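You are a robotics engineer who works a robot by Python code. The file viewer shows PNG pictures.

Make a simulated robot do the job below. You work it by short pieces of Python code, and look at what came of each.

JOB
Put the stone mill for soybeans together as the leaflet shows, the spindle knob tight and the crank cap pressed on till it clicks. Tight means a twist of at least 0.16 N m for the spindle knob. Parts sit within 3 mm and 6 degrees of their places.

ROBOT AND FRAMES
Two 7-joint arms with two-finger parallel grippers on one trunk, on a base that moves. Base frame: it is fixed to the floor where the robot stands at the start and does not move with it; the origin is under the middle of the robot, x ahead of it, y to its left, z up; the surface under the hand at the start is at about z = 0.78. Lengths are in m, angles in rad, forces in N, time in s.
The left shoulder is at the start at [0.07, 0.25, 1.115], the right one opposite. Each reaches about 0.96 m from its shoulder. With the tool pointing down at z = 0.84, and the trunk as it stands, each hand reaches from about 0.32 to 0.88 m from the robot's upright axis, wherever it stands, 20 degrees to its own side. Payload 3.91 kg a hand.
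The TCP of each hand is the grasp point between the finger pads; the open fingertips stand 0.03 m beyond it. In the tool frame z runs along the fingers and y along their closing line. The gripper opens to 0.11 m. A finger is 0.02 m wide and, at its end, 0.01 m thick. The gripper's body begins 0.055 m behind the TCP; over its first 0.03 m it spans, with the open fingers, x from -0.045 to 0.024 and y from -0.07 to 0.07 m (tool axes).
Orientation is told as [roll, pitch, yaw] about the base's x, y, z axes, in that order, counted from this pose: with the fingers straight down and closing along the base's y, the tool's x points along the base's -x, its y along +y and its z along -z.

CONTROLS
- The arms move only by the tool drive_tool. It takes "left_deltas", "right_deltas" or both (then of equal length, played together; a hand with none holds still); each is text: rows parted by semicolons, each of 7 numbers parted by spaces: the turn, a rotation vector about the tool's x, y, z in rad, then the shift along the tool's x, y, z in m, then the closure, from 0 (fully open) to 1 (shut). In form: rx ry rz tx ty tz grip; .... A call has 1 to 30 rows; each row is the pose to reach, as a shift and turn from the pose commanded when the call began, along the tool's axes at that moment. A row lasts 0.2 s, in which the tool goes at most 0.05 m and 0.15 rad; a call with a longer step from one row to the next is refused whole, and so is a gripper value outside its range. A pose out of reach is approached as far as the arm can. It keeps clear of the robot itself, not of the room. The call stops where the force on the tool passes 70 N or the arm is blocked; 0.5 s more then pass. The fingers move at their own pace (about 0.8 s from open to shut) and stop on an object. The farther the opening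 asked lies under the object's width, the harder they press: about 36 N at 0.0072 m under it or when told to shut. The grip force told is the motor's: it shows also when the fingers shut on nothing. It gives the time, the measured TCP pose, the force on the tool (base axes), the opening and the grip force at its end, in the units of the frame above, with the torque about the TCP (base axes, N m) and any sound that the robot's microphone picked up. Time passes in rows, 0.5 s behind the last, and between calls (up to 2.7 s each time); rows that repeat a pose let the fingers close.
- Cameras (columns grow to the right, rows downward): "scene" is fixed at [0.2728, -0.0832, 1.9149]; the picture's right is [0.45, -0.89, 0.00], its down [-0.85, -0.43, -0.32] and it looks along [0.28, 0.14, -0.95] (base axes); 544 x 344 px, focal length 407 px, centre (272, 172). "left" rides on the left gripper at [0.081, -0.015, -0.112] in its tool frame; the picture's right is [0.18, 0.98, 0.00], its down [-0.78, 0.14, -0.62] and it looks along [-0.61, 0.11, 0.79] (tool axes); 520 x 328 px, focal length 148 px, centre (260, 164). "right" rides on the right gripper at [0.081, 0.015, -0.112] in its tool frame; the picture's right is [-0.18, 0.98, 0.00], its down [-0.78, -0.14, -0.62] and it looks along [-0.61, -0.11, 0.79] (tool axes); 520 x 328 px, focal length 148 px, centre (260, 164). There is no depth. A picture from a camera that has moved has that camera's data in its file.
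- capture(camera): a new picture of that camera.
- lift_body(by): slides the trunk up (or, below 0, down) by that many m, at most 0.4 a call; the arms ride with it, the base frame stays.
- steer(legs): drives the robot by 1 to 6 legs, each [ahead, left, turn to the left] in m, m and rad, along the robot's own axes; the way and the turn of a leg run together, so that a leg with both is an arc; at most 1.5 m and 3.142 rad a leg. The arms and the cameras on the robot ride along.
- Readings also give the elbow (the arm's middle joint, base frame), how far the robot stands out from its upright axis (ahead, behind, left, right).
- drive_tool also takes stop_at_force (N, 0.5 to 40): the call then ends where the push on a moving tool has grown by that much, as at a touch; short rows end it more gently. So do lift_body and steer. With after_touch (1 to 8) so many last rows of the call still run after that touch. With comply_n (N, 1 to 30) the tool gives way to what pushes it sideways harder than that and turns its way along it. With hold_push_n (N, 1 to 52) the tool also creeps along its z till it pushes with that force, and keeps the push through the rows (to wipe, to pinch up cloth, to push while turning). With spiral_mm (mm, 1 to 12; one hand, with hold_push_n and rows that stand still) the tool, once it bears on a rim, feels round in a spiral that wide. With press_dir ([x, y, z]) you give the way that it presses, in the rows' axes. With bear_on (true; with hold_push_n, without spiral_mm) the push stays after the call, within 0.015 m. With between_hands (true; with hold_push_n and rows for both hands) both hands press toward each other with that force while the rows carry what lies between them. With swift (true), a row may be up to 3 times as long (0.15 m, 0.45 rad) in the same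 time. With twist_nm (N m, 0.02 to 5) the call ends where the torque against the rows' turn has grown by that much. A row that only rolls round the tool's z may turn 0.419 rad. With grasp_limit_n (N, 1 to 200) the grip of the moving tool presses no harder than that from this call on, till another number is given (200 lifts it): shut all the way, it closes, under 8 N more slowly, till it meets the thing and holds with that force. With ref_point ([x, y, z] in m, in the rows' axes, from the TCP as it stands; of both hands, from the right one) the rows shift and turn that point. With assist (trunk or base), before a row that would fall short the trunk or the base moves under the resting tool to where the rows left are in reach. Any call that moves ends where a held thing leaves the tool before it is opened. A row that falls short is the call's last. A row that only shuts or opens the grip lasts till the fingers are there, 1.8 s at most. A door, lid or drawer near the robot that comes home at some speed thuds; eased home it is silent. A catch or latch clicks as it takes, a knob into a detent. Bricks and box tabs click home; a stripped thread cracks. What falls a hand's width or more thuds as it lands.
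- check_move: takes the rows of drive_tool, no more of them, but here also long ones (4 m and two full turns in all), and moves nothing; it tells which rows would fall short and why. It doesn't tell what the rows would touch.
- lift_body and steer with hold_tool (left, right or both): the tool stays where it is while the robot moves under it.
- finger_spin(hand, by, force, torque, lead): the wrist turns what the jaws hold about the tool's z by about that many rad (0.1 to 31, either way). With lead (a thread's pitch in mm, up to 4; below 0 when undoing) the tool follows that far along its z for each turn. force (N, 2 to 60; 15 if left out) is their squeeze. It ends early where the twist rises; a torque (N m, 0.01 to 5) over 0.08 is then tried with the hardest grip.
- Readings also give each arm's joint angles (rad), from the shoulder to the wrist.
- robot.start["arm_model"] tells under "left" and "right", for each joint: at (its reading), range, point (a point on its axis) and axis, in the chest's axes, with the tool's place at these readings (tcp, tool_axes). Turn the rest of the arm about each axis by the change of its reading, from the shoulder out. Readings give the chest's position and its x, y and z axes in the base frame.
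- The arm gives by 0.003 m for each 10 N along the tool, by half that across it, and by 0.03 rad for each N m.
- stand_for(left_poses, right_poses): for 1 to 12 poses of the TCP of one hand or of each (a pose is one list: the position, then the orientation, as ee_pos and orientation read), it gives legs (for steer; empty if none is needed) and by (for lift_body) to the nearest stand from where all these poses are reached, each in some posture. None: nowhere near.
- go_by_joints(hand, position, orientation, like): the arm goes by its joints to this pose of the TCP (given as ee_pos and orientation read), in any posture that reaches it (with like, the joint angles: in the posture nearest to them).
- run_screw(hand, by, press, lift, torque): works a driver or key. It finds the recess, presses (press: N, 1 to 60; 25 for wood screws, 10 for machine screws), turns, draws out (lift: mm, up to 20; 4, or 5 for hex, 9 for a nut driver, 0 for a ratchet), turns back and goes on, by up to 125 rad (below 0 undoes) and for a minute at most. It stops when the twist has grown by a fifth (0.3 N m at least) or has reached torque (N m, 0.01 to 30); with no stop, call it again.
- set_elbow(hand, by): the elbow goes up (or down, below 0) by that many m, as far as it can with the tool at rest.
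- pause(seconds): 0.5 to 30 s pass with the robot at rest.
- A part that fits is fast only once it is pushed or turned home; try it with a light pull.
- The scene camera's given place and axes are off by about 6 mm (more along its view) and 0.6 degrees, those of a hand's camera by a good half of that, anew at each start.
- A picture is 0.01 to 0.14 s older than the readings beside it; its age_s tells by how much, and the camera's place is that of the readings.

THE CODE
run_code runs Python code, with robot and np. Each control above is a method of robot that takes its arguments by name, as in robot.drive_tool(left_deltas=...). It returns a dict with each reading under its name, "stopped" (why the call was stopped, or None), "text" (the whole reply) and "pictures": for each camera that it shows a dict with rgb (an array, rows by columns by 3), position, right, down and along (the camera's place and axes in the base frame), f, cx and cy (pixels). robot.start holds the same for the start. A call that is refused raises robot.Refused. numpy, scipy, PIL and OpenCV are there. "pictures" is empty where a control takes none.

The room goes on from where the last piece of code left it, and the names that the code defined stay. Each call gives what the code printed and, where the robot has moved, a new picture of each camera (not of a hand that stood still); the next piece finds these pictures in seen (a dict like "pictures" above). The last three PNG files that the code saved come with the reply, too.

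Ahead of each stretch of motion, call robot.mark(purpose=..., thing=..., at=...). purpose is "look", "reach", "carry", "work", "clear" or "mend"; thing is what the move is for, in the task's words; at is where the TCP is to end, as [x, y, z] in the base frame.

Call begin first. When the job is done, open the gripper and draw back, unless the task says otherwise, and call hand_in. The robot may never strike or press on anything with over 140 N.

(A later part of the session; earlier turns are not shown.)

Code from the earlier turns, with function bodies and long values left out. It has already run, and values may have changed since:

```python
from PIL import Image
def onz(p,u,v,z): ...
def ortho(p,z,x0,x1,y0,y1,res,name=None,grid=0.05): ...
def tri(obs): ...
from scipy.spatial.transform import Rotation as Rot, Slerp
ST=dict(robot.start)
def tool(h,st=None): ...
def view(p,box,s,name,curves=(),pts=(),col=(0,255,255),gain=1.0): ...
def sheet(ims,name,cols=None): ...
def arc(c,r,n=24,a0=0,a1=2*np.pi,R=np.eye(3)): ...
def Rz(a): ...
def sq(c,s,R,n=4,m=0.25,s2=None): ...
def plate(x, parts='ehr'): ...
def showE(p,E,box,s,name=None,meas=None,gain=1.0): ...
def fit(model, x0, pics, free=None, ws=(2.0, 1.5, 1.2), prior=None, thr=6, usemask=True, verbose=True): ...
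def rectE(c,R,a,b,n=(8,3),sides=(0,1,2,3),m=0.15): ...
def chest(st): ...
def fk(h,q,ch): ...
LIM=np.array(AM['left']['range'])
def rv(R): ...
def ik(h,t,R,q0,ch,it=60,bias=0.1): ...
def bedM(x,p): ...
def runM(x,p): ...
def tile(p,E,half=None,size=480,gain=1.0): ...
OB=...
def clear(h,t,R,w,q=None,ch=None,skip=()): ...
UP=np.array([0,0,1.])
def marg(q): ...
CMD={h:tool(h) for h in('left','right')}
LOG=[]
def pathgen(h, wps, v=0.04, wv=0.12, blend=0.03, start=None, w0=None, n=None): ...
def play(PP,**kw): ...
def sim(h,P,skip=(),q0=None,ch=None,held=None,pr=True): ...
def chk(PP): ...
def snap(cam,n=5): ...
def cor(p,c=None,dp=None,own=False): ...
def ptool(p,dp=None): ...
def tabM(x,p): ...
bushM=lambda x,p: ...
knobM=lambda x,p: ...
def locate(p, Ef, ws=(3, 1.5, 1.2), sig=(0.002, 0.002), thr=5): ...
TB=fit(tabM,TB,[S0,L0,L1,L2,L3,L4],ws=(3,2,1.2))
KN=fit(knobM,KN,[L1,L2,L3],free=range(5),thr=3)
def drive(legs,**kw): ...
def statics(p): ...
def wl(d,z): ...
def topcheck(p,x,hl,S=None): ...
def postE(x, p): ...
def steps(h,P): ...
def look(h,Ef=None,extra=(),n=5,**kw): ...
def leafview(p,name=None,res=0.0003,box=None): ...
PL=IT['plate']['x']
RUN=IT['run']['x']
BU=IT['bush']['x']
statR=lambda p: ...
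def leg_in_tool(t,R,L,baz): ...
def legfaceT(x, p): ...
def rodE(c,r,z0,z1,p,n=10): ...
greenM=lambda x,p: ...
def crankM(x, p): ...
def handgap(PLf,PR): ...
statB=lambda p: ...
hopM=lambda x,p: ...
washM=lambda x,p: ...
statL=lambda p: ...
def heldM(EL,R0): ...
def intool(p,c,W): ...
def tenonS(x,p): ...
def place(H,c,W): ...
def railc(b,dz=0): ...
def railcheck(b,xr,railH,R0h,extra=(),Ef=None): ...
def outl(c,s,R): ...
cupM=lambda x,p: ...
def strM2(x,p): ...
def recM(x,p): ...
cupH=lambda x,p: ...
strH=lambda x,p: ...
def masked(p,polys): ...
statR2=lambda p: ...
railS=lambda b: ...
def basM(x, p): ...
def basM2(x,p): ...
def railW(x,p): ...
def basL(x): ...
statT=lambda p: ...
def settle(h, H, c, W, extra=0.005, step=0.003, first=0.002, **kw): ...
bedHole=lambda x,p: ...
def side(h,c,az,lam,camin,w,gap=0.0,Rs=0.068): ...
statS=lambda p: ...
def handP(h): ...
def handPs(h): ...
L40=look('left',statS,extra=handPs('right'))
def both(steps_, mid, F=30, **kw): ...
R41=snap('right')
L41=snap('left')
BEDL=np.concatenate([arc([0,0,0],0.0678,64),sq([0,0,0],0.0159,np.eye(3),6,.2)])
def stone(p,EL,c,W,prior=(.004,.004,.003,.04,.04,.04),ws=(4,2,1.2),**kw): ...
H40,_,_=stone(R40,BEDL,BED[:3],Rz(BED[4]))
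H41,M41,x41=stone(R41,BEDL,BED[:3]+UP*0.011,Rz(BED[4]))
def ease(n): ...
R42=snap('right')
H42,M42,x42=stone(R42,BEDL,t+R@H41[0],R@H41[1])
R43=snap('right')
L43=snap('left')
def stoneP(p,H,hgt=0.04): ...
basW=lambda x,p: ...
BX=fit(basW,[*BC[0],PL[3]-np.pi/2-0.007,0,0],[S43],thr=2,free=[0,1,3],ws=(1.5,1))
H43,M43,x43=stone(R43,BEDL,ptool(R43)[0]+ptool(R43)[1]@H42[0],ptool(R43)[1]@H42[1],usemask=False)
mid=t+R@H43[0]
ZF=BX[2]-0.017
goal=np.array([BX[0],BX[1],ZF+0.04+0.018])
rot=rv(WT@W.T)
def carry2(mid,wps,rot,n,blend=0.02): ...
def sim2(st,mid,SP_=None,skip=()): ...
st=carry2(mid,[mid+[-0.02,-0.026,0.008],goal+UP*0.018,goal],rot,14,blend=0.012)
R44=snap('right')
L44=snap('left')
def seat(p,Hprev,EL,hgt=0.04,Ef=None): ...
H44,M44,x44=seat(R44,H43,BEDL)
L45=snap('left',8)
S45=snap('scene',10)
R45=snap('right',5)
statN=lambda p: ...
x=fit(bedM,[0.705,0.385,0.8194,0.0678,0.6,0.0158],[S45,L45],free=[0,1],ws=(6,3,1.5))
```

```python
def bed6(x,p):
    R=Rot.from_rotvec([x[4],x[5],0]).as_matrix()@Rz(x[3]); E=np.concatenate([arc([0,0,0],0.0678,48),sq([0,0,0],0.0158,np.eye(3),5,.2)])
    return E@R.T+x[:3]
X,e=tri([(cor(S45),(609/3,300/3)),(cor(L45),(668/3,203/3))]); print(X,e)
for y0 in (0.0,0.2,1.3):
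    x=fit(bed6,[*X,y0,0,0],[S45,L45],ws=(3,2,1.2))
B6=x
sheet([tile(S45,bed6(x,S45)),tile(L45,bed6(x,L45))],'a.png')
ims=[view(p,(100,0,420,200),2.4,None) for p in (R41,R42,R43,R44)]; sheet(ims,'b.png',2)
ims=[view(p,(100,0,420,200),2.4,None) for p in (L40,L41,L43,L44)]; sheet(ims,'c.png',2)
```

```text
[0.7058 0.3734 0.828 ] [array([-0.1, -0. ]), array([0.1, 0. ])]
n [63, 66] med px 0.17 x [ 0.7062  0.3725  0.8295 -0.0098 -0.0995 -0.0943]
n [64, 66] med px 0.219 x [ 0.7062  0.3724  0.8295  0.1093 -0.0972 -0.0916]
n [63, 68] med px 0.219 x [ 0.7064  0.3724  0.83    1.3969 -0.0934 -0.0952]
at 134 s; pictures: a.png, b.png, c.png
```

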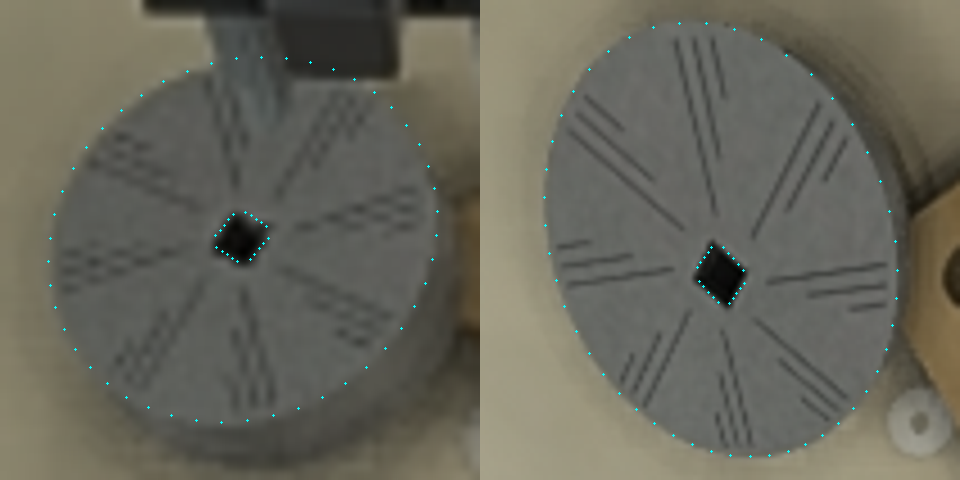

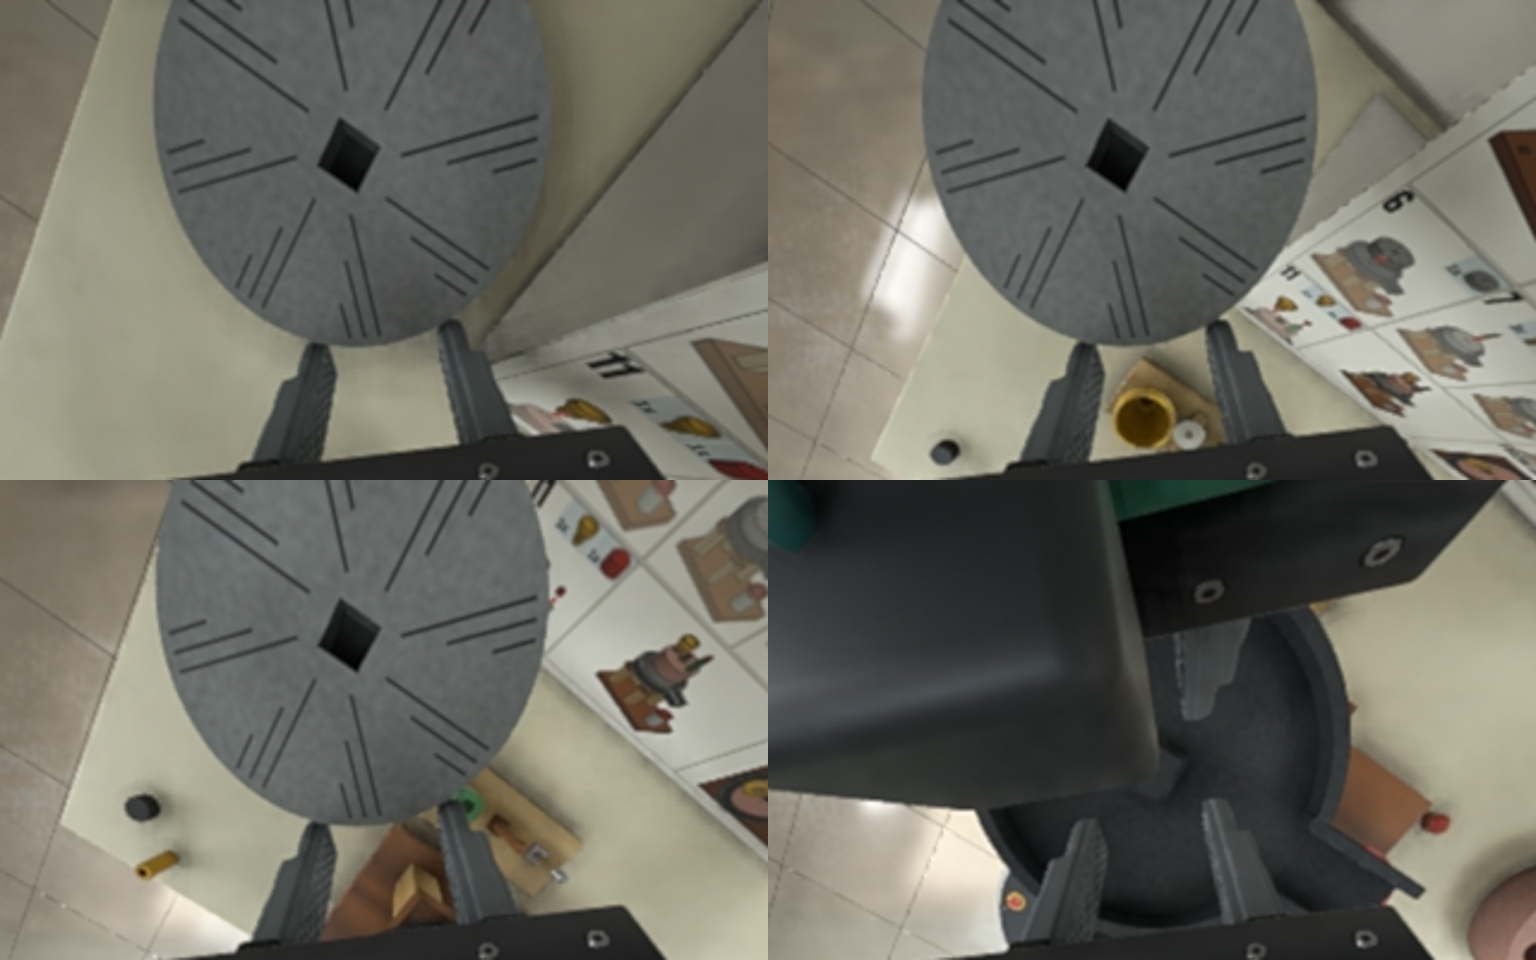

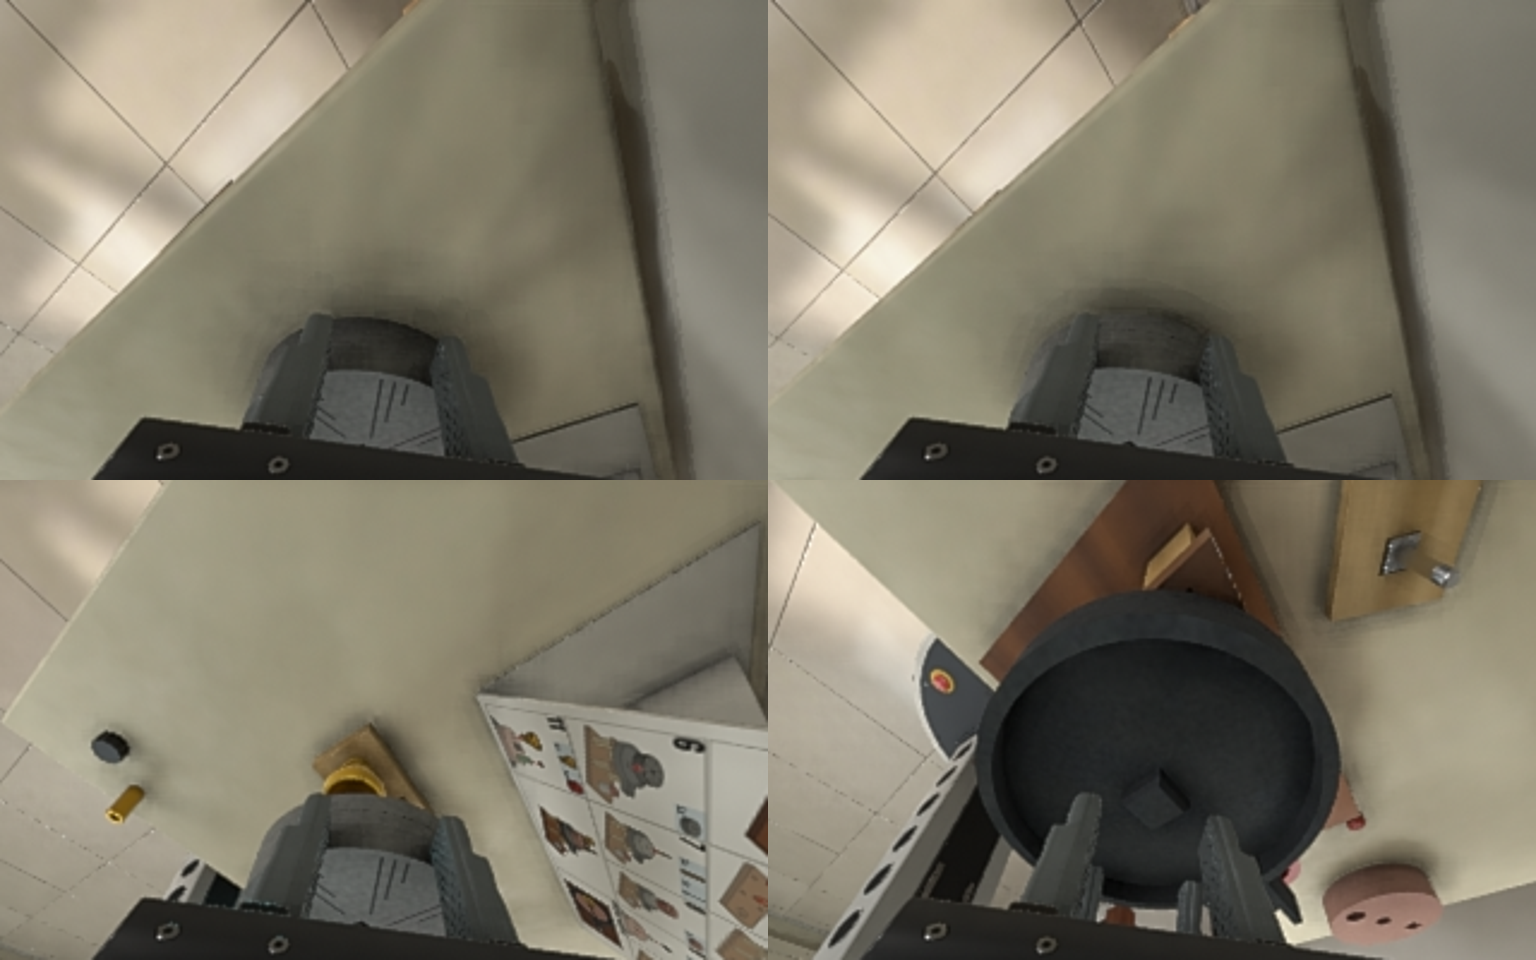

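```python
print(LOG[-2]['text']); print(LOG[-3]['text']); print(LOG[-6]['text'])
print(np.array([np.r_[d,w] for d,w in st])); print(goal,mid,rot)
print(LIM)
```

```text
time: 130.9
left_ee_pos: [0.5408, 0.1292, 1.01]
left_orientation: [0.004, -0.228, -2.296]
left_force: [-0.1, -0.2, -0.4]
left_torque: [-0.01, 0.0, 0.04]
left_grip_width: 0.0465
left_finger_force: 0.1
left_joint angles: [1.511, 0.785, -1.857, 1.981, -1.534, 1.182, 2.004]
left_elbow: [0.4287, 0.4867, 1.3032]
right_ee_pos: [0.4995, 0.076, 1.0004]
right_orientation: [0.005, 0.325, -2.295]
right_force: [0.6, 0.2, -0.1]
right_torque: [0.01, 0.0, -0.01]
right_grip_width: 0.0458
right_finger_force: 0.2
right_joint angles: [1.386, 0.166, -1.792, 1.934, -2.124, 1.232, 1.035]
right_elbow: [0.5203, -0.3258, 1.2494]
left joints allow a turn about the tool's z of: [2.967, -1.222]
right joints allow a turn about the tool's z of: [2.793, -4.538]
trunk travel left (down, up): [-0.762, 0.178]
robot x, y, heading: [0.061, -0.031, -0.005]
stands out: [0.565, 0.29, 0.597, 0.365]
chest position: [0.066, -0.0292, 1.3279]
chest axes: [[1.0, -0.0024, -0.0039], [0.0024, 1.0, -0.0011], [0.0039, 0.0011, 1.0]]
time: 127.7
left_ee_pos: [0.7288, 0.3695, 1.0141]
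left_orientation: [-0.001, -0.181, -2.222]
left_force: [20.6, 20.8, -6.8]
left_torque: [0.78, -0.56, 0.49]
left_grip_width: 0.0472
left_finger_force: 3.3
left_joint angles: [1.536, 0.857, -1.848, 1.248, -1.318, 1.325, 1.257]
left_elbow: [0.4099, 0.5089, 1.3119]
right_ee_pos: [0.6302, 0.2436, 1.0106]
right_orientation: [0.003, 0.291, -2.241]
right_force: [-21.2, -21.2, -7.1]
right_torque: [-0.71, 0.54, 0.05]
right_grip_width: 0.0472
right_finger_force: 6.5
right_joint angles: [1.386, -0.267, -1.698, 1.105, -1.852, 1.166, 0.532]
right_elbow: [0.5023, -0.1577, 1.2543]
trunk travel left (down, up): [-0.762, 0.178]
robot x, y, heading: [0.0608, -0.0312, -0.005]
stands out: [0.741, 0.29, 0.619, 0.32]
chest position: [0.0665, -0.0286, 1.3267]
chest axes: [[1.0, -0.0025, -0.0047], [0.0025, 1.0, -0.002], [0.0048, 0.002, 1.0]]
time: 122.1
left_ee_pos: [0.8615, 0.4723, 0.8513]
left_orientation: [0.001, -0.13, -2.219]
left_force: [20.9, 22.8, -5.7]
left_mean force: [20.72, 21.61, -5.91]
left_torque: [0.77, -0.61, 0.35]
left_grip_width: 0.0471
left_finger_force: 2.7
left_joint angles: [1.449, 0.745, -1.887, 1.072, -1.33, 1.216, 1.196]
left_elbow: [0.5394, 0.5771, 1.1844]
right_ee_pos: [0.7637, 0.3473, 0.8414]
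right_orientation: [0.008, 0.336, -2.236]
right_force: [-20.4, -22.9, -9.1]
right_mean force: [-20.6, -21.61, -9.3]
right_torque: [-0.73, 0.58, 0.09]
right_grip_width: 0.0472
right_finger_force: 5.6
right_joint angles: [1.272, -0.304, -1.749, 0.922, -1.902, 1.021, 0.428]
right_elbow: [0.5988, -0.0429, 1.1177]
left joints allow a turn about the tool's z of: [4.189, -1.92]
right joints allow a turn about the tool's z of: [2.793, -3.316]
trunk travel left (down, up): [-0.66, 0.28]
robot x, y, heading: [0.1643, 0.0694, 0.002]
stands out: [0.764, 0.29, 0.588, 0.321]
chest position: [0.1722, 0.0741, 1.2283]
chest axes: [[1.0, 0.0014, -0.0059], [-0.0015, 1.0, -0.0031], [0.0059, 0.0031, 1.0]]
[[-0.0028 -0.0036  0.0011 -0.0002 -0.     -0.001 ]
 [-0.0112 -0.0145  0.0045 -0.0006 -0.     -0.0041]
 [-0.0254 -0.033   0.0079 -0.0014 -0.     -0.0091]
 [-0.0397 -0.0518  0.0079 -0.0021 -0.0001 -0.0142]
 [-0.0541 -0.0705  0.0078 -0.0029 -0.0001 -0.0193]
 [-0.0684 -0.0892  0.0078 -0.0036 -0.0001 -0.0244]
 [-0.0827 -0.108   0.0077 -0.0044 -0.0001 -0.0294]
 [-0.0971 -0.1267  0.0076 -0.0051 -0.0001 -0.0345]
 [-0.1114 -0.1454  0.0076 -0.0059 -0.0002 -0.0396]
 [-0.1258 -0.1642  0.0075 -0.0067 -0.0002 -0.0446]
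 [-0.1401 -0.1829  0.0074 -0.0074 -0.0002 -0.0497]
 [-0.1544 -0.2016  0.0062 -0.0079 -0.0002 -0.053 ]
 [-0.1572 -0.2053 -0.0059 -0.0079 -0.0002 -0.053 ]
 [-0.1572 -0.2053 -0.0106 -0.0079 -0.0002 -0.053 ]]
[0.5239 0.1008 0.9855] [0.6812 0.306  0.9962] [-0.0079 -0.0002 -0.053 ]
[[-1.1519  2.9671]
 [-0.4014  2.5656]
 [-2.5656  2.5656]
 [ 0.0349  2.5133]
 [-2.8623  2.8623]
 [-2.0071  2.0071]
 [-3.002   3.002 ]]
at 134 s; pictures: none, as the robot has not moved
```

```python
B6=fit(bed6,[0.7062,0.3725,0.8295,-0.01,-0.0995,-0.0943],[S45,L45],ws=(1.5,1.2))
def rackM(x,p): return rectE([x[0],x[1],x[2]],Rz(x[3]),x[4],x[5],n=(5,16),m=.08)
qL=cor(L45);qS=cor(S45)
for nm,(a,b),z in [('far-left',((716,266),(863,115)),0.798),('far-right',((887,435),(999,436)),0.798),('washer',((700,366),(801,300)),0.783),('crank top',((808,368),(962,447)),0.87),('spindle top',((845,410),(977,477)),0.864),('hopper hole',((709,304),(836,202)),.798),('peg',((773,363),(905,341)),.8)]:
    X,e=tri([(qS,np.array(a)/3),(qL,np.array(b)/3)]); print(nm,X,e,onz(qL,b[0]/3,b[1]/3,z))
ortho(qL,0.798,0.6,0.88,0.02,0.46,0.0004,'a.png'); ortho(qS,0.798,0.6,0.88,0.02,0.46,0.0004,'b.png')
```

```text
n [63, 67] med px 0.167 x [ 0.7062  0.3725  0.8296 -0.0124 -0.0999 -0.0946]
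far-left [0.8052 0.3072 0.7943] [array([ 0.1, -0.1]), array([-0.2,  0.1])] [0.8051 0.3073 0.798 ]
far-right [0.7173 0.0632 0.7933] [array([ 0.5, -0.4]), array([-0.8,  0.1])] [0.7195 0.0657 0.798 ]
washer [0.7013 0.2704 0.7817] [array([ 0.1, -0. ]), array([-0.2,  0. ])] [0.7017 0.2704 0.783 ]
crank top [0.7097 0.1474 0.882 ] [array([ 0.6, -0.4]), array([-1.1,  0.2])] [0.7086 0.1369 0.87  ]
spindle top [0.6951 0.1011 0.8613] [array([ 0.4, -0.3]), array([-0.7,  0.1])] [0.6969 0.1024 0.864 ]
hopper hole [0.7633 0.2921 0.7939] [array([ 0.3, -0.1]), array([-0.5,  0.1])] [0.764 0.292 0.798]
peg [0.7285 0.1977 0.8088] [array([ 0.4, -0.2]), array([-0.7,  0.1])] [0.7287 0.1929 0.8   ]
at 134 s; pictures: a.png, b.png
```

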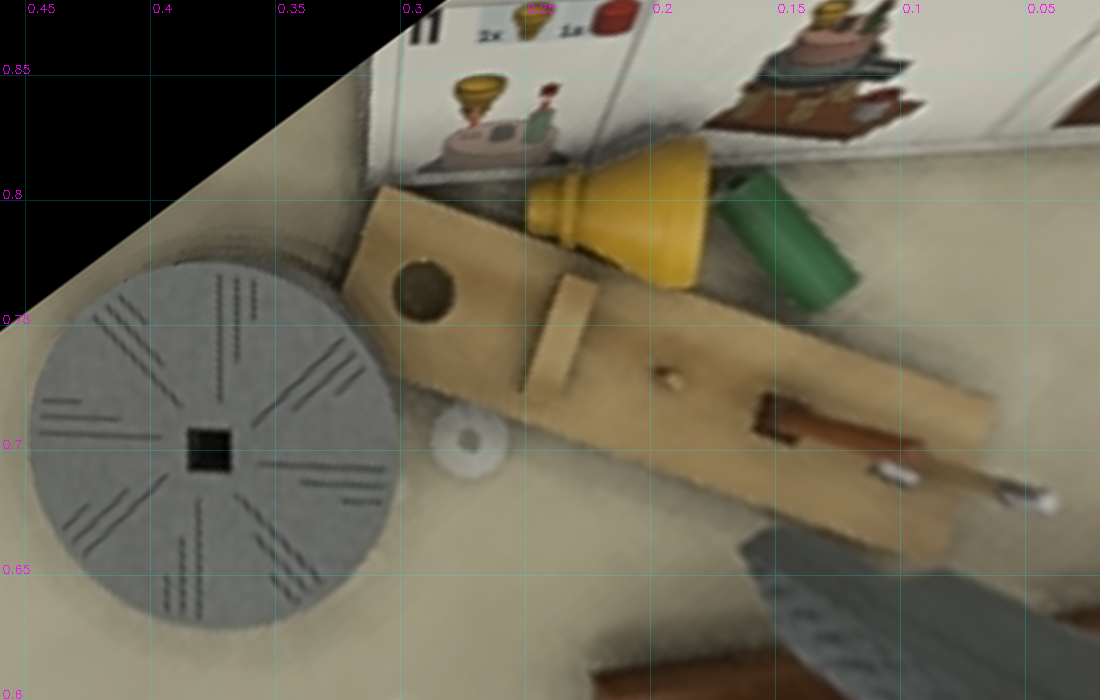

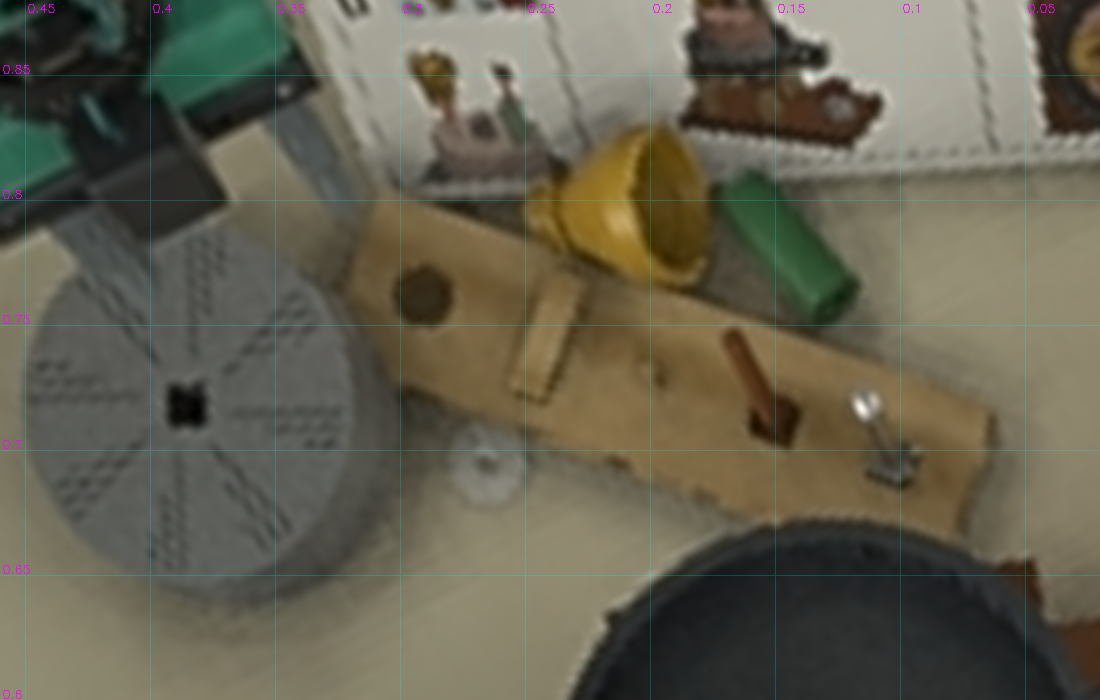

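```python
RK=fit(rackM,[0.7285,0.197,0.7975,-0.345,0.07,0.263],[S45,L45],free=[0,1,3,4,5],ws=(3,1.5,1.2),thr=4)
OB.pop('debris',None)
OB['rack']=('b',np.array([RK[0],RK[1],0.789]),Rz(RK[3]),np.array([0.07,0.263,0.018]))
OB['rib']=('b',np.array([0.7445,0.238,0.80]),Rz(RK[3]),np.array([0.05,0.016,0.014]))
OB['crank']=('c',np.array([0.7105,0.150]),0.005,0.78,0.88)
OB['spindle']=('c',np.array([0.694,0.103]),0.005,0.78,0.866)
OB['hopper']=('b',np.array([0.795,0.215,0.808]),np.eye(3),np.array([0.058,0.075,0.058]))
OB['green']=('b',np.array([0.784,0.145,0.793]),Rz(0.85),np.array([0.06,0.026,0.026]))
OB['washer']=('c',np.array([0.7015,0.2704]),0.016,0.78,0.784)
print(OB['leaf'])
TILT=Rot.from_rotvec([B6[4],B6[5],0]).as_matrix(); WB6=TILT@Rz(B6[3])
def sideT(h,top,T,dep,az,lam,camin,w,gap=0.0,up=0.0):
    t,R=side(h,np.array([0,0,-dep+up]),az,lam,camin,w,gap); return np.asarray(top)+T@t,T@R
c0_,C0_=chest(ST)
for az in (0.6,0.8,1.0,1.2):
  for dz in (-0.17,-0.22):
    for lamL,lamR in ((0.2,0.6),(0.3,0.55),(0.4,0.5)):
        ch=(c0_+UP*dz,C0_); out=[]
        G_={h:sideT(h,B6[:3],TILT,0.016,az,l-0.06,ci,0.104) for h,l,ci in(('left',lamL,0),('right',lamR,1))}
        for h in G_:
            q,e=ik(h,*G_[h],ST[h+'_joint angles'],ch); out.append((round(e,4),marg(q),round(q[3],2),{k:v for k,v in clear(h,*G_[h],0.104,q,ch).items()}))
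        print(az,dz,lamL,lamR,handgap([(*G_['left'],0.104)],[(*G_['right'],0.104)]),out[0][:3],out[1])
```

```text
n [37, 35] med px 0.349 x [ 0.7291  0.1949  0.7975 -0.3432  0.0703  0.2646]
('b', array([0.884 , 0.1135, 0.9087]), array([[ 0.1216,  0.4885, -0.864 ],
       [-0.9926,  0.0598, -0.1058],
       [ 0.    ,  0.8705,  0.4922]]), [np.float64(0.421124019737654), np.float64(0.30143987797017596), 0.01])
0.6 -0.17 0.2 0.6 0.056 (np.float64(0.0), 0.69, np.float64(1.11)) (np.float64(0.1204), 0.01, np.float64(0.8), {'fing': (0.0139, 'table'), 'body': (0.0538, 'railL'), 'arm': (-0.018, 'rim3')})
0.6 -0.17 0.3 0.55 0.06 (np.float64(0.0), 0.62, np.float64(0.99)) (np.float64(0.1373), 0.01, np.float64(0.76), {'fing': (0.0147, 'table'), 'body': (0.057, 'railL'), 'arm': (-0.0134, 'rim3')})
0.6 -0.17 0.4 0.5 0.065 (np.float64(0.0), 0.53, np.float64(0.85)) (np.float64(0.1548), 0.01, np.float64(0.72), {'fing': (0.0156, 'table'), 'body': (0.0605, 'railL'), 'arm': (-0.0086, 'rim2')})
0.6 -0.22 0.2 0.6 0.056 (np.float64(0.0), 0.63, np.float64(1.15)) (np.float64(0.1081), 0.01, np.float64(0.86), {'fing': (0.0139, 'table'), 'body': (0.0538, 'railL'), 'arm': (-0.014, 'rim3')})
0.6 -0.22 0.3 0.55 0.06 (np.float64(0.0), 0.56, np.float64(1.04)) (np.float64(0.1248), 0.01, np.float64(0.82), {'fing': (0.0147, 'table'), 'body': (0.057, 'railL'), 'arm': (-0.0087, 'rim3')})
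0.6 -0.22 0.4 0.5 0.065 (np.float64(0.0), 0.47, np.float64(0.9)) (np.float64(0.142), 0.01, np.float64(0.77), {'fing': (0.0156, 'table'), 'body': (0.0605, 'railL'), 'arm': (-0.0026, 'rim2')})
0.8 -0.17 0.2 0.6 0.056 (np.float64(0.0), 0.72, np.float64(1.14)) (np.float64(0.0735), 0.01, np.float64(0.82), {'fing': (0.0154, 'table'), 'body': (0.046, 'railL'), 'arm': (-0.0046, 'rim3')})
0.8 -0.17 0.3 0.55 0.06 (np.float64(0.0), 0.65, np.float64(1.03)) (np.float64(0.0951), 0.01, np.float64(0.77), {'fing': (0.0163, 'table'), 'body': (0.0523, 'railL'), 'arm': (-0.0014, 'rim3')})
0.8 -0.17 0.4 0.5 0.065 (np.float64(0.0), 0.57, np.float64(0.9)) (np.float64(0.1171), 0.01, np.float64(0.73), {'fing': (0.0172, 'table'), 'body': (0.0571, 'railL'), 'arm': (0.0023, 'rim2')})
0.8 -0.22 0.2 0.6 0.056 (np.float64(0.0), 0.65, np.float64(1.18)) (np.float64(0.0608), 0.01, np.float64(0.88), {'fing': (0.0154, 'table'), 'body': (0.046, 'railL'), 'arm': (-0.0028, 'rim3')})
0.8 -0.22 0.3 0.55 0.06 (np.float64(0.0), 0.59, np.float64(1.07)) (np.float64(0.0821), 0.01, np.float64(0.83), {'fing': (0.0163, 'table'), 'body': (0.0523, 'railL'), 'arm': (0.0014, 'rim3')})
0.8 -0.22 0.4 0.5 0.065 (np.float64(0.0), 0.51, np.float64(0.95)) (np.float64(0.1038), 0.01, np.float64(0.78), {'fing': (0.0172, 'table'), 'body': (0.0571, 'railL'), 'arm': (0.0062, 'rim2')})
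1.0 -0.17 0.2 0.6 0.056 (np.float64(0.0), 0.74, np.float64(1.18)) (np.float64(0.0424), 0.01, np.float64(0.8), {'fing': (0.0153, 'rack'), 'body': (0.0476, 'railL'), 'arm': (0.0059, 'rim3')})
1.0 -0.17 0.3 0.55 0.06 (np.float64(0.0), 0.69, np.float64(1.08)) (np.float64(0.0681), 0.01, np.float64(0.75), {'fing': (0.0162, 'rack'), 'body': (0.0555, 'railL'), 'arm': (0.0084, 'rim2')})
1.0 -0.17 0.4 0.5 0.065 (np.float64(0.0), 0.63, np.float64(0.97)) (np.float64(0.0939), 0.01, np.float64(0.7), {'fing': (0.0171, 'rack'), 'body': (0.0638, 'railL'), 'arm': (0.012, 'rim2')})
1.0 -0.22 0.2 0.6 0.056 (np.float64(0.0), 0.68, np.float64(1.22)) (np.float64(0.0283), 0.01, np.float64(0.86), {'fing': (0.0153, 'rack'), 'body': (0.0476, 'railL'), 'arm': (0.0062, 'rim3')})
1.0 -0.22 0.3 0.55 0.06 (np.float64(0.0), 0.63, np.float64(1.13)) (np.float64(0.0539), 0.01, np.float64(0.81), {'fing': (0.0162, 'rack'), 'body': (0.0555, 'railL'), 'arm': (0.0098, 'rim3')})
1.0 -0.22 0.4 0.5 0.065 (np.float64(0.0), 0.57, np.float64(1.02)) (np.float64(0.0795), 0.01, np.float64(0.76), {'fing': (0.0171, 'rack'), 'body': (0.0638, 'railL'), 'arm': (0.0145, 'rim2')})
1.2 -0.17 0.2 0.6 0.056 (np.float64(0.0), 0.77, np.float64(1.23)) (np.float64(0.0346), 0.01, np.float64(0.74), {'fing': (0.0156, 'rack'), 'body': (0.0475, 'railL'), 'arm': (0.0133, 'rim2')})
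1.2 -0.17 0.3 0.55 0.06 (np.float64(0.0), 0.74, np.float64(1.15)) (np.float64(0.0627), 0.01, np.float64(0.69), {'fing': (0.0165, 'rack'), 'body': (0.0554, 'railL'), 'arm': (0.0169, 'rim1')})
1.2 -0.17 0.4 0.5 0.065 (np.float64(0.0), 0.7, np.float64(1.06)) (np.float64(0.0906), 0.01, np.float64(0.64), {'fing': (0.0174, 'rack'), 'body': (0.0636, 'railL'), 'arm': (0.0213, 'rim0')})
1.2 -0.22 0.2 0.6 0.056 (np.float64(0.0), 0.71, np.float64(1.27)) (np.float64(0.018), 0.01, np.float64(0.8), {'fing': (0.0156, 'rack'), 'body': (0.0475, 'railL'), 'arm': (0.0131, 'rim3')})
1.2 -0.22 0.3 0.55 0.06 (np.float64(0.0), 0.68, np.float64(1.19)) (np.float64(0.0464), 0.01, np.float64(0.75), {'fing': (0.0165, 'rack'), 'body': (0.0554, 'railL'), 'arm': (0.0178, 'rim2')})
1.2 -0.22 0.4 0.5 0.065 (np.float64(0.0), 0.64, np.float64(1.11)) (np.float64(0.0745), 0.01, np.float64(0.69), {'fing': (0.0174, 'rack'), 'body': (0.0636, 'railL'), 'arm': (0.0208, 'rim1')})
at 134 s; pictures: none, as the robot has not moved
```

```python
def chAt(b,z): 
    return np.array([b[0],b[1],z])+Rz(b[2])@[0.005,0.001,0],Rz(b[2])
def ikbest(h,t,R,ch,q0=None):
    best=None
    for s in ([q0] if q0 is not None else [])+[[1.5,.5,-1.85,1.5,-1.6,1.25,q7] for q7 in(-1.5,0.5,2.0)]:
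        q,e=ik(h,t,R,s,ch,it=60)
        k=(e>1e-3,-marg(q))
        if best is None or k<best[0]: best=(k,q,e)
        if e<1e-3 and marg(q)>0.3: break
    return best[1],best[2]
_,_,Ps_,_=fk('right',ST['right_joint angles'],chest(ST)); print(np.linalg.norm(Ps_-tool('right')[0],axis=1))
for A in [(0.10,0.10,0.25),(0.13,0.15,0.15),(0.133,0.235,-0.13),(0.14,0.2,0.0),(0.16,0.12,0.25)]:
  r_=Rz(-A[2])@(B6[:3]-[A[0],A[1],0]); thB=A[2]+0.13; B=BX[:3]-Rz(thB)@r_
  print('A',A,'r',r_[:2],'B',B[:2],thB,'runner rel',(Rz(-thB)@([RUN[0],RUN[1],0]-B))[:2],'spindle rel',(Rz(-thB)@([.694,.103,0]-B))[:2])
  for az in (0.9,1.3,1.7):
    ch=chAt(A,1.17); out=[]
    G_={h:sideT(h,B6[:3],TILT,0.0145,az,l,ci,0.11) for h,l,ci in(('left',0.14,0),('right',0.38,1))}
    for h in G_:
        q,e=ikbest(h,*G_[h],ch); out.append((round(float(e),4),float(marg(q)),np.round(q,2),min(clear(h,*G_[h],0.11,q,ch,skip=('table',)).values())))
    print('  ',az,handgap([(*G_['left'],0.11)],[(*G_['right'],0.11)]),*out[0],*out[1])
```

```text
[0.4399 0.4592 0.4228 0.4489 0.343  0.1904 0.1354]
A (0.1, 0.1, 0.25) r [0.6548 0.114 ] B [-0.0418 -0.248 ] 0.38 runner rel [ 0.6148 -0.3078] spindle rel [0.8135 0.053 ]
   0.9 0.025 0.0 0.79 [ 1.44  0.48 -1.73  1.22 -1.41  1.22  1.34] (0.0506, 'leaf') 0.0 0.57 [ 1.4   0.16 -1.76  1.54 -2.11  1.2   0.84] (0.0199, 'rack')
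   1.3 0.025 0.0 0.85 [ 1.42  0.57 -1.72  1.34 -1.45  1.16  1.77] (0.0741, 'rack') 0.0 0.62 [ 1.43  0.22 -1.77  1.49 -1.9   1.07  0.3 ] (0.0205, 'rack')
   1.7 0.025 0.0 0.77 [ 1.41  0.64 -1.72  1.46 -1.52  1.1   2.24] (0.0905, 'rack') 0.0 0.61 [ 1.43  0.21 -1.75  1.34 -1.65  1.06 -0.31] (0.0208, 'rack')
A (0.13, 0.15, 0.15) r [0.603  0.1339] B [-0.0185 -0.1945] 0.28 runner rel [ 0.6054 -0.2899] spindle rel [0.767 0.089]
   0.9 0.025 0.0 0.82 [ 1.42  0.64 -1.72  1.49 -1.5   1.18  1.56] (0.0506, 'leaf') 0.0 0.57 [ 1.38  0.16 -1.76  1.66 -2.15  1.23  0.86] (0.0199, 'rack')
   1.3 0.025 0.0 0.86 [ 1.4   0.72 -1.71  1.59 -1.56  1.13  1.99] (0.0741, 'rack') 0.0001 0.62 [ 1.42  0.22 -1.77  1.6  -1.94  1.08  0.32] (0.0205, 'rack')
   1.7 0.025 0.0 0.55 [ 1.37  0.78 -1.69  1.7  -1.65  1.09  2.46] (0.0905, 'rack') 0.0 0.61 [ 1.43  0.21 -1.76  1.46 -1.69  1.07 -0.29] (0.0208, 'rack')
A (0.133, 0.235, -0.13) r [0.5505 0.2106] B [-0.0266 -0.1099] 0.0 runner rel [ 0.67  -0.196] spindle rel [0.7206 0.2129]
   0.9 0.025 0.0 0.75 [ 1.39  0.92 -1.7   1.76 -1.62  1.15  1.85] (0.0506, 'leaf') 0.0 0.45 [ 1.37  0.05 -1.76  1.63 -2.12  1.17  0.66] (0.0199, 'rack')
   1.3 0.025 0.0 0.66 [ 1.36  0.99 -1.69  1.85 -1.68  1.09  2.28] (0.0741, 'rack') 0.0 0.48 [ 1.41  0.08 -1.77  1.54 -1.88  1.06  0.1 ] (0.0205, 'rack')
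   1.7 0.025 0.0 0.25 [ 1.27  1.04 -1.61  1.95 -1.81  1.09  2.76] (0.0905, 'rack') 0.0 0.45 [ 1.41  0.05 -1.74  1.37 -1.63  1.1  -0.51] (0.0208, 'rack')
A (0.14, 0.2, 0.0) r [0.5662 0.1725] B [-0.0151 -0.1437] 0.13 runner rel [ 0.6319 -0.2462] spindle rel [0.7351 0.1527]
   0.9 0.025 0.0 0.84 [ 1.4   0.8  -1.71  1.67 -1.58  1.16  1.75] (0.0506, 'leaf') 0.0 0.51 [ 1.37  0.11 -1.76  1.68 -2.15  1.21  0.78] (0.0199, 'rack')
   1.3 0.025 0.0 0.75 [ 1.37  0.87 -1.7   1.77 -1.64  1.11  2.18] (0.0741, 'rack') 0.0 0.56 [ 1.41  0.16 -1.77  1.61 -1.92  1.08  0.23] (0.0205, 'rack')
   1.7 0.025 0.0 0.35 [ 1.32  0.93 -1.65  1.87 -1.75  1.09  2.65] (0.0905, 'rack') 0.0 0.54 [ 1.42  0.14 -1.75  1.46 -1.67  1.08 -0.38] (0.0208, 'rack')
A (0.16, 0.12, 0.25) r [0.5917 0.1095] B [ 0.0151 -0.2204] 0.38 runner rel [ 0.5518 -0.3124] spindle rel [0.7504 0.0485]
   0.9 0.025 0.0 0.82 [ 1.43  0.59 -1.74  1.49 -1.5   1.19  1.51] (0.0506, 'leaf') 0.0 0.6 [ 1.36  0.2  -1.75  1.74 -2.19  1.29  0.99] (0.0199, 'rack')
   1.3 0.025 0.0 0.85 [ 1.41  0.67 -1.72  1.59 -1.55  1.14  1.93] (0.0741, 'rack') 0.0 0.67 [ 1.41  0.27 -1.77  1.7  -2.    1.12  0.48] (0.0205, 'rack')
   1.7 0.025 0.0 0.61 [ 1.38  0.73 -1.7   1.69 -1.63  1.1   2.4 ] (0.0905, 'rack') 0.0 0.68 [ 1.44  0.28 -1.77  1.58 -1.75  1.07 -0.12] (0.0208, 'rack')
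at 134 s; pictures: none, as the robot has not moved
```

```python
A=np.array([0.125,0.23,-0.13])
for z in (1.323,1.22):
  for az in (0.9,1.2,1.4):
    ch=chAt(A,z); out=[]
    G_={h:sideT(h,B6[:3],TILT,0.0145,az,l,ci,0.11) for h,l,ci in(('left',0.14,0),('right',0.38,1))}
    for h in G_:
        q,e=ikbest(h,*G_[h],ch,ST[h+'_joint angles']); out.append((round(float(e),4),float(marg(q)),np.round(q,2),min(clear(h,*G_[h],0.11,q,ch,skip=('table',)).values())))
    print(z,az,*out[0],*out[1])
# at the basin
for az in (0.9,1.2,1.4):
    G_={h:sideT(h,[BX[0],BX[1],ZF+0.04],np.eye(3),0.0145,az+0.13,l,ci,0.11) for h,l,ci in(('left',0.14,0),('right',0.38,1))}
    print(az,[clear(h,*G_[h],0.11) for h in G_])
print(ZF)
```

```text
1.323 0.9 0.0 0.83 [ 1.14  0.8  -1.73  1.51 -1.71  0.93  1.74] (0.0506, 'leaf') 0.0 0.37 [ 1.16 -0.03 -1.91  1.35 -2.27  0.95  0.64] (0.0199, 'rack')
1.323 1.2 0.0 0.84 [ 1.12  0.85 -1.72  1.57 -1.77  0.88  2.07] (0.0692, 'rack') 0.0 0.4 [ 1.16 -0.   -1.86  1.3  -2.09  0.9   0.16] (0.0202, 'rack')
1.323 1.4 0.0 0.69 [ 1.09  0.88 -1.7   1.62 -1.83  0.86  2.31] (0.0786, 'rack') 0.0 0.4 [ 1.15 -0.   -1.81  1.23 -1.96  0.91 -0.18] (0.0207, 'rack')
1.22 0.9 0.0 0.84 [ 1.31  0.89 -1.72  1.68 -1.65  1.07  1.8 ] (0.0506, 'leaf') 0.0 0.41 [ 1.33  0.01 -1.84  1.54 -2.15  1.08  0.66] (0.0199, 'rack')
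1.22 1.2 0.0 0.77 [ 1.29  0.94 -1.71  1.74 -1.7   1.03  2.13] (0.0692, 'rack') 0.0 0.44 [ 1.33  0.04 -1.81  1.48 -1.98  1.01  0.22] (0.0202, 'rack')
1.22 1.4 0.0 0.64 [ 1.27  0.97 -1.7   1.79 -1.75  1.01  2.36] (0.0786, 'rack') 0.0001 0.44 [ 1.34  0.04 -1.8   1.41 -1.85  1.   -0.1 ] (0.0207, 'rack')
0.9 [{'fing': (0.0058, 'rim7'), 'body': (0.0879, 'rim2')}, {'fing': (0.0024, 'rim13'), 'body': (0.067, 'spout')}]
1.2 [{'fing': (0.0058, 'rim2'), 'body': (0.0879, 'rim3')}, {'fing': (0.0023, 'rim14'), 'body': (0.067, 'spout')}]
1.4 [{'fing': (0.0058, 'rim9'), 'body': (0.0879, 'rim4')}, {'fing': (0.0025, 'rim21'), 'body': (0.067, 'spout')}]
0.9275300983933947
at 134 s; pictures: none, as the robot has not moved
```

```python
def legto(b1):
    b0=np.array(ST['robot x, y, heading']); th=b1[2]-b0[2]; d=Rz(-b0[2]-th/2)@[b1[0]-b0[0],b1[1]-b0[1],0]/np.sinc(th/2/np.pi)
    return [[float(d[0]),float(d[1]),float(th)]]
print(legto(A))
robot.mark(purpose='mend',thing='bed stone',at=[0.73,0.42,0.84])
r=drive(legto(A)); print(ST['chest position'],ST['stands out'])
```

```text
[[0.046280255081792995, 0.264894779205166, -0.125]]
t 136.1 stopped: None
  left [0.7995 0.4679 1.0202] [ 0.001  0.001 -2.811] dev mm [-0.3 -4.   0.2] mrad [-1. -1. -3.] F [0.7, 0.2, 0.4] T [0.01, 0.01, 0.0] w 0.0594 0.0 q [1.574, 0.841, -1.866, 1.552, -1.566, 1.274, 1.169]
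  right [0.5182 0.0833 1.0505] [ 0.002 -0.006 -2.33 ] dev mm [-1.1 -0.6  0.5] mrad [-6.  3. -5.] F [0.5, 0.3, -0.8] T [-0.04, 0.0, 0.0] w 0.0599 0.1 q [1.559, 0.602, -1.812, 2.231, -1.733, 1.386, 0.703]
base [ 0.1258  0.2331 -0.13  ]
[0.1304, 0.233, 1.3238] [0.73, 0.29, 0.618, 0.534]
at 136 s; pictures: scene, right, left
```

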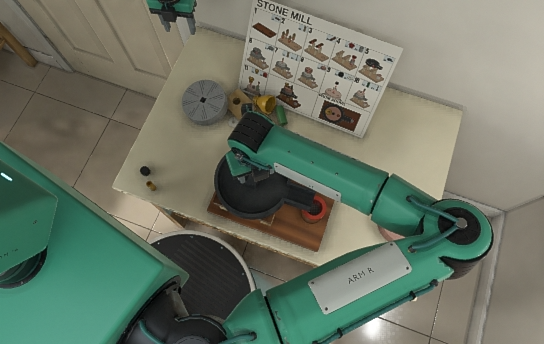

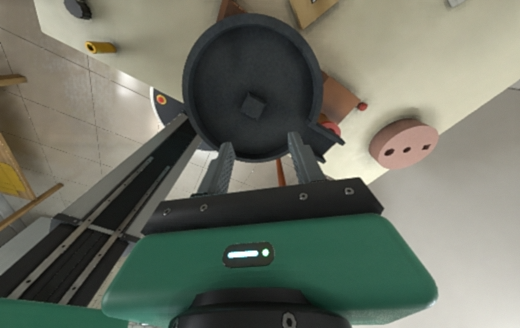

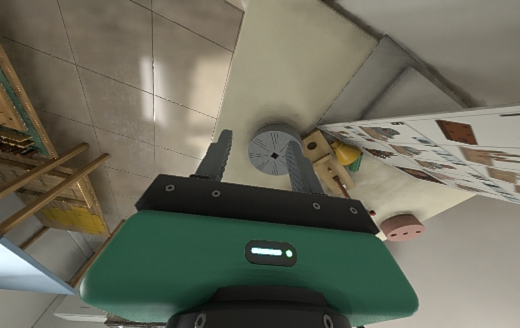

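```python
S46=snap('scene'); R46=snap('right'); L46=snap('left')
print(fit(bed6,B6,[S46,L45],ws=(1.5,1.2)))
AZ=1.0; DEP=0.0145; LAM={'left':0.20,'right':0.44}; CIN={'left':0,'right':1}
OB['bed']=('c',np.array([0.7075,0.3712]),0.068,0.78,0.836)
for h in CMD: CMD[h]=tool(h)
GH={h:sideT(h,B6[:3],TILT,DEP,AZ,LAM[h],CIN[h],0.11,gap=0.009,up=0.028) for h in CMD}
n=13
PP={'left':pathgen('left',[(GH['left'][0]+[0.02,0.02,0.06],None,0.11),(*GH['left'],0.11)],n=n,blend=0.04),
    'right':pathgen('right',[(GH['right'][0]+[-0.03,-0.045,0.13],GH['right'][1],0.11),(*GH['right'],0.11)],n=n,blend=0.06)}
PP['left']=pathgen('left',[(GH['left'][0]+[0.02,0.02,0.06],GH['left'][1],0.11),(*GH['left'],0.11)],n=n,blend=0.04)
for h in PP: sim(h,PP[h]); print(steps(h,PP[h]),GH[h][0])
print(handgap(PP['left'],PP['right'])); chk(PP)
```

```text
n [67, 67] med px 0.166 x [ 0.7062  0.3725  0.8293 -0.0125 -0.1005 -0.0897]
[ 0.7062  0.3725  0.8293 -0.0125 -0.1005 -0.0897]
left rows 13 ikerr 0.000 margin 0.71 {'fing': (0.0083, 'bed', 12), 'body': (0.0742, 'wall', 0), 'arm': (0.1164, 'wall', 0)}
(np.float64(0.025), np.float64(0.075)) [0.7374 0.4309 0.868 ]
right rows 13 ikerr 0.000 margin 0.31 {'fing': (0.0077, 'bed', 12), 'body': (0.0666, 'railL', 12), 'arm': (0.0677, 'rim4', 12)}
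(np.float64(0.0317), np.float64(0.067)) [0.6644 0.3166 0.868 ]
0.057
check: every row is in reach
at 136 s; pictures: scene
```

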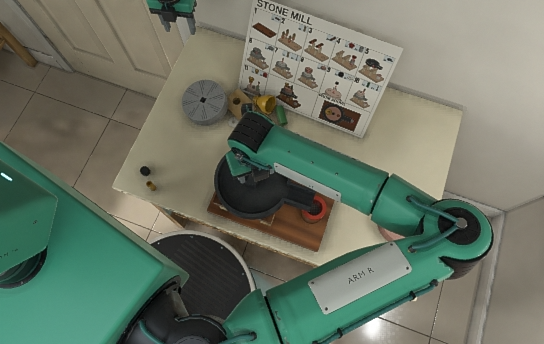

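```python
robot.mark(purpose='mend',thing='bed stone',at=[float(v) for v in GH['left'][0]])
r=play(PP)
statN=lambda p:np.concatenate([bed6(B6,p),rackM(RK,p),bushM(BU,p),knobM(KN,p)])
R47=look('right',statN,extra=handPs('left'),thr=4); L47=look('left',lambda p:np.concatenate([statN(p),tabM(TB,p)]),extra=handPs('right'),thr=4)
sheet([showE(p,statN(p),(0,0,520,328),1.8) for p in (L47,R47)],'a.png',1)
```

```text
t 139.6 stopped: None
  left [0.7372 0.4295 0.8675] [ 0.141 -0.232 -2.171] dev mm [-0.2 -1.4 -0.5] mrad [-3. -2.  1.] F [0.7, 0.3, 0.2] T [0.02, 0.02, 0.01] w 0.1094 0.0 q [1.272, 0.855, -1.861, 1.557, -1.56, 0.862, 1.775]
  right [0.6638 0.3191 0.8693] [ 0.145  0.401 -2.086] dev mm [-0.6  2.5  1.3] mrad [-2.  1. -4.] F [0.8, -0.5, 0.1] T [-0.01, 0.01, 0.0] w 0.1077 0.1 q [1.21, 0.047, -1.89, 1.484, -2.278, 0.927, 0.572]
  | left joints allow a turn about the tool's z of: [4.712, -1.222]
  | right joints allow a turn about the tool's z of: [3.142, -4.189]
dp [-0.3  0.   1.4  1.7  3.2  2.1] n 166 med 0.22
right vis-cmd [-0.2  1.1  2.2] [ 1.1  4.5 -0.9]
dp [-0.1  1.7  0.7  3.1  4.1 -1. ] n 136 med 0.24
left vis-cmd [0.9 0.  0.1] [ 0.   1.3 -0.6]
at 140 s; pictures: scene, right, left, a.png
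```

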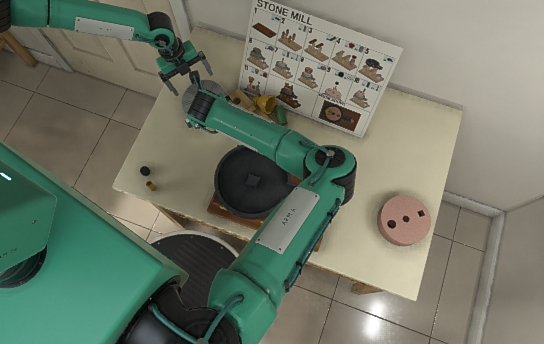

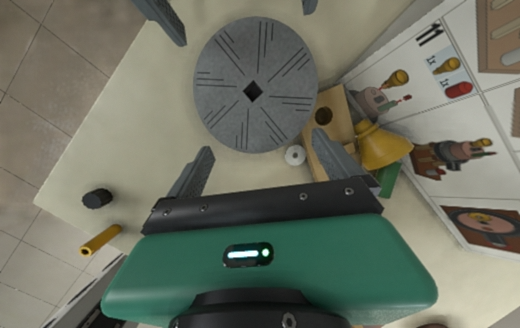

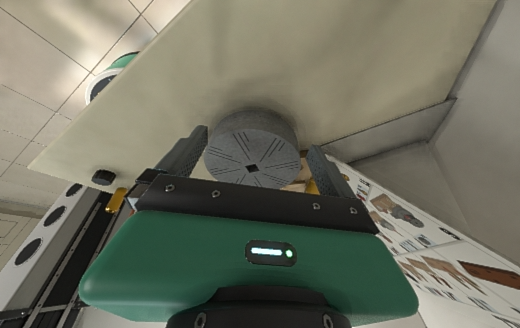

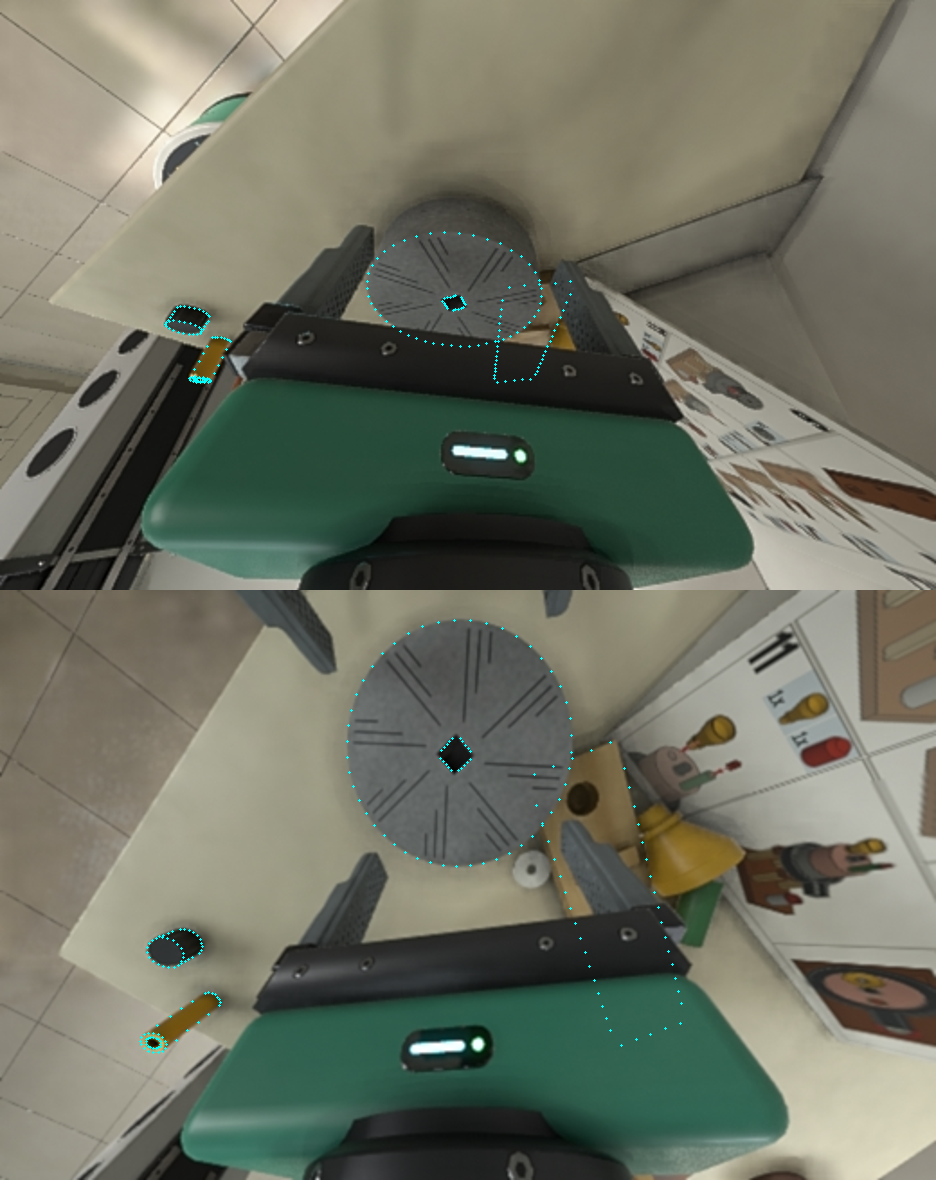

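```python
for h,p in(('left',L47),('right',R47)): CMD[h]=(ptool(p)[0],CMD[h][1])
G={h:sideT(h,B6[:3],TILT,DEP,AZ,LAM[h],CIN[h],0.11,gap=0.004) for h in CMD}
PP={h:pathgen(h,[(*sideT(h,B6[:3],TILT,DEP,AZ,LAM[h],CIN[h],0.11,gap=0.008,up=0.012),0.11),(*G[h],0.11)],n=4,blend=0.005) for h in CMD}
r=play(PP,stop_at_force=8) if False else play(PP)
mid=B6[:3]-TILT@UP*DEP; Z3=np.zeros(3)
r=both([(Z3,Z3)]*9,mid,F=45)
```

```text
t 140.9 stopped: None
  left [0.7373 0.4233 0.8401] [ 0.141 -0.232 -2.171] dev mm [-0.  -0.6 -0.3] mrad [-3. -2.  1.] F [-0.3, 0.4, -0.5] T [-0.01, 0.01, 0.02] w 0.1094 0.1 q [1.227, 0.815, -1.862, 1.504, -1.573, 0.826, 1.766]
  right [0.6696 0.3153 0.8388] [ 0.145  0.401 -2.086] dev mm [-0.1 -2.7 -1.3] mrad [-2.  1. -4.] F [0.3, -0.1, 0.1] T [0.0, -0.02, 0.0] w 0.1077 0.1 q [1.162, 0.033, -1.906, 1.405, -2.297, 0.878, 0.543]
  | left joints allow a turn about the tool's z of: [4.712, -1.222]
  | right joints allow a turn about the tool's z of: [3.142, -4.014]
t 143.0 stopped: None
  left [0.7327 0.4191 0.8401] [ 0.14  -0.181 -2.151] dev mm [-4.6 -4.8 -0.3] mrad [ 40. -30.  21.] F [21.9, 36.1, -0.6] T [0.95, -0.69, 0.26] w 0.1102 2.6 q [1.239, 0.808, -1.883, 1.538, -1.667, 0.826, 1.878]
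  right [0.6734 0.3229 0.8381] [ 0.146  0.358 -2.094] dev mm [ 3.7  4.9 -2. ] mrad [-39.  22. -12.] F [-29.5, -38.9, 8.5] T [-0.87, 0.64, -0.12] w 0.1101 0.2 q [1.166, -0.009, -1.902, 1.349, -2.241, 0.915, 0.506]
  | left joints allow a turn about the tool's z of: [4.712, -1.047]
  | right joints allow a turn about the tool's z of: [3.142, -4.014]
mean [16.38, 24.45, -0.82] [-20.99, -27.31, 5.58]
at 143 s; pictures: scene, right, left
```

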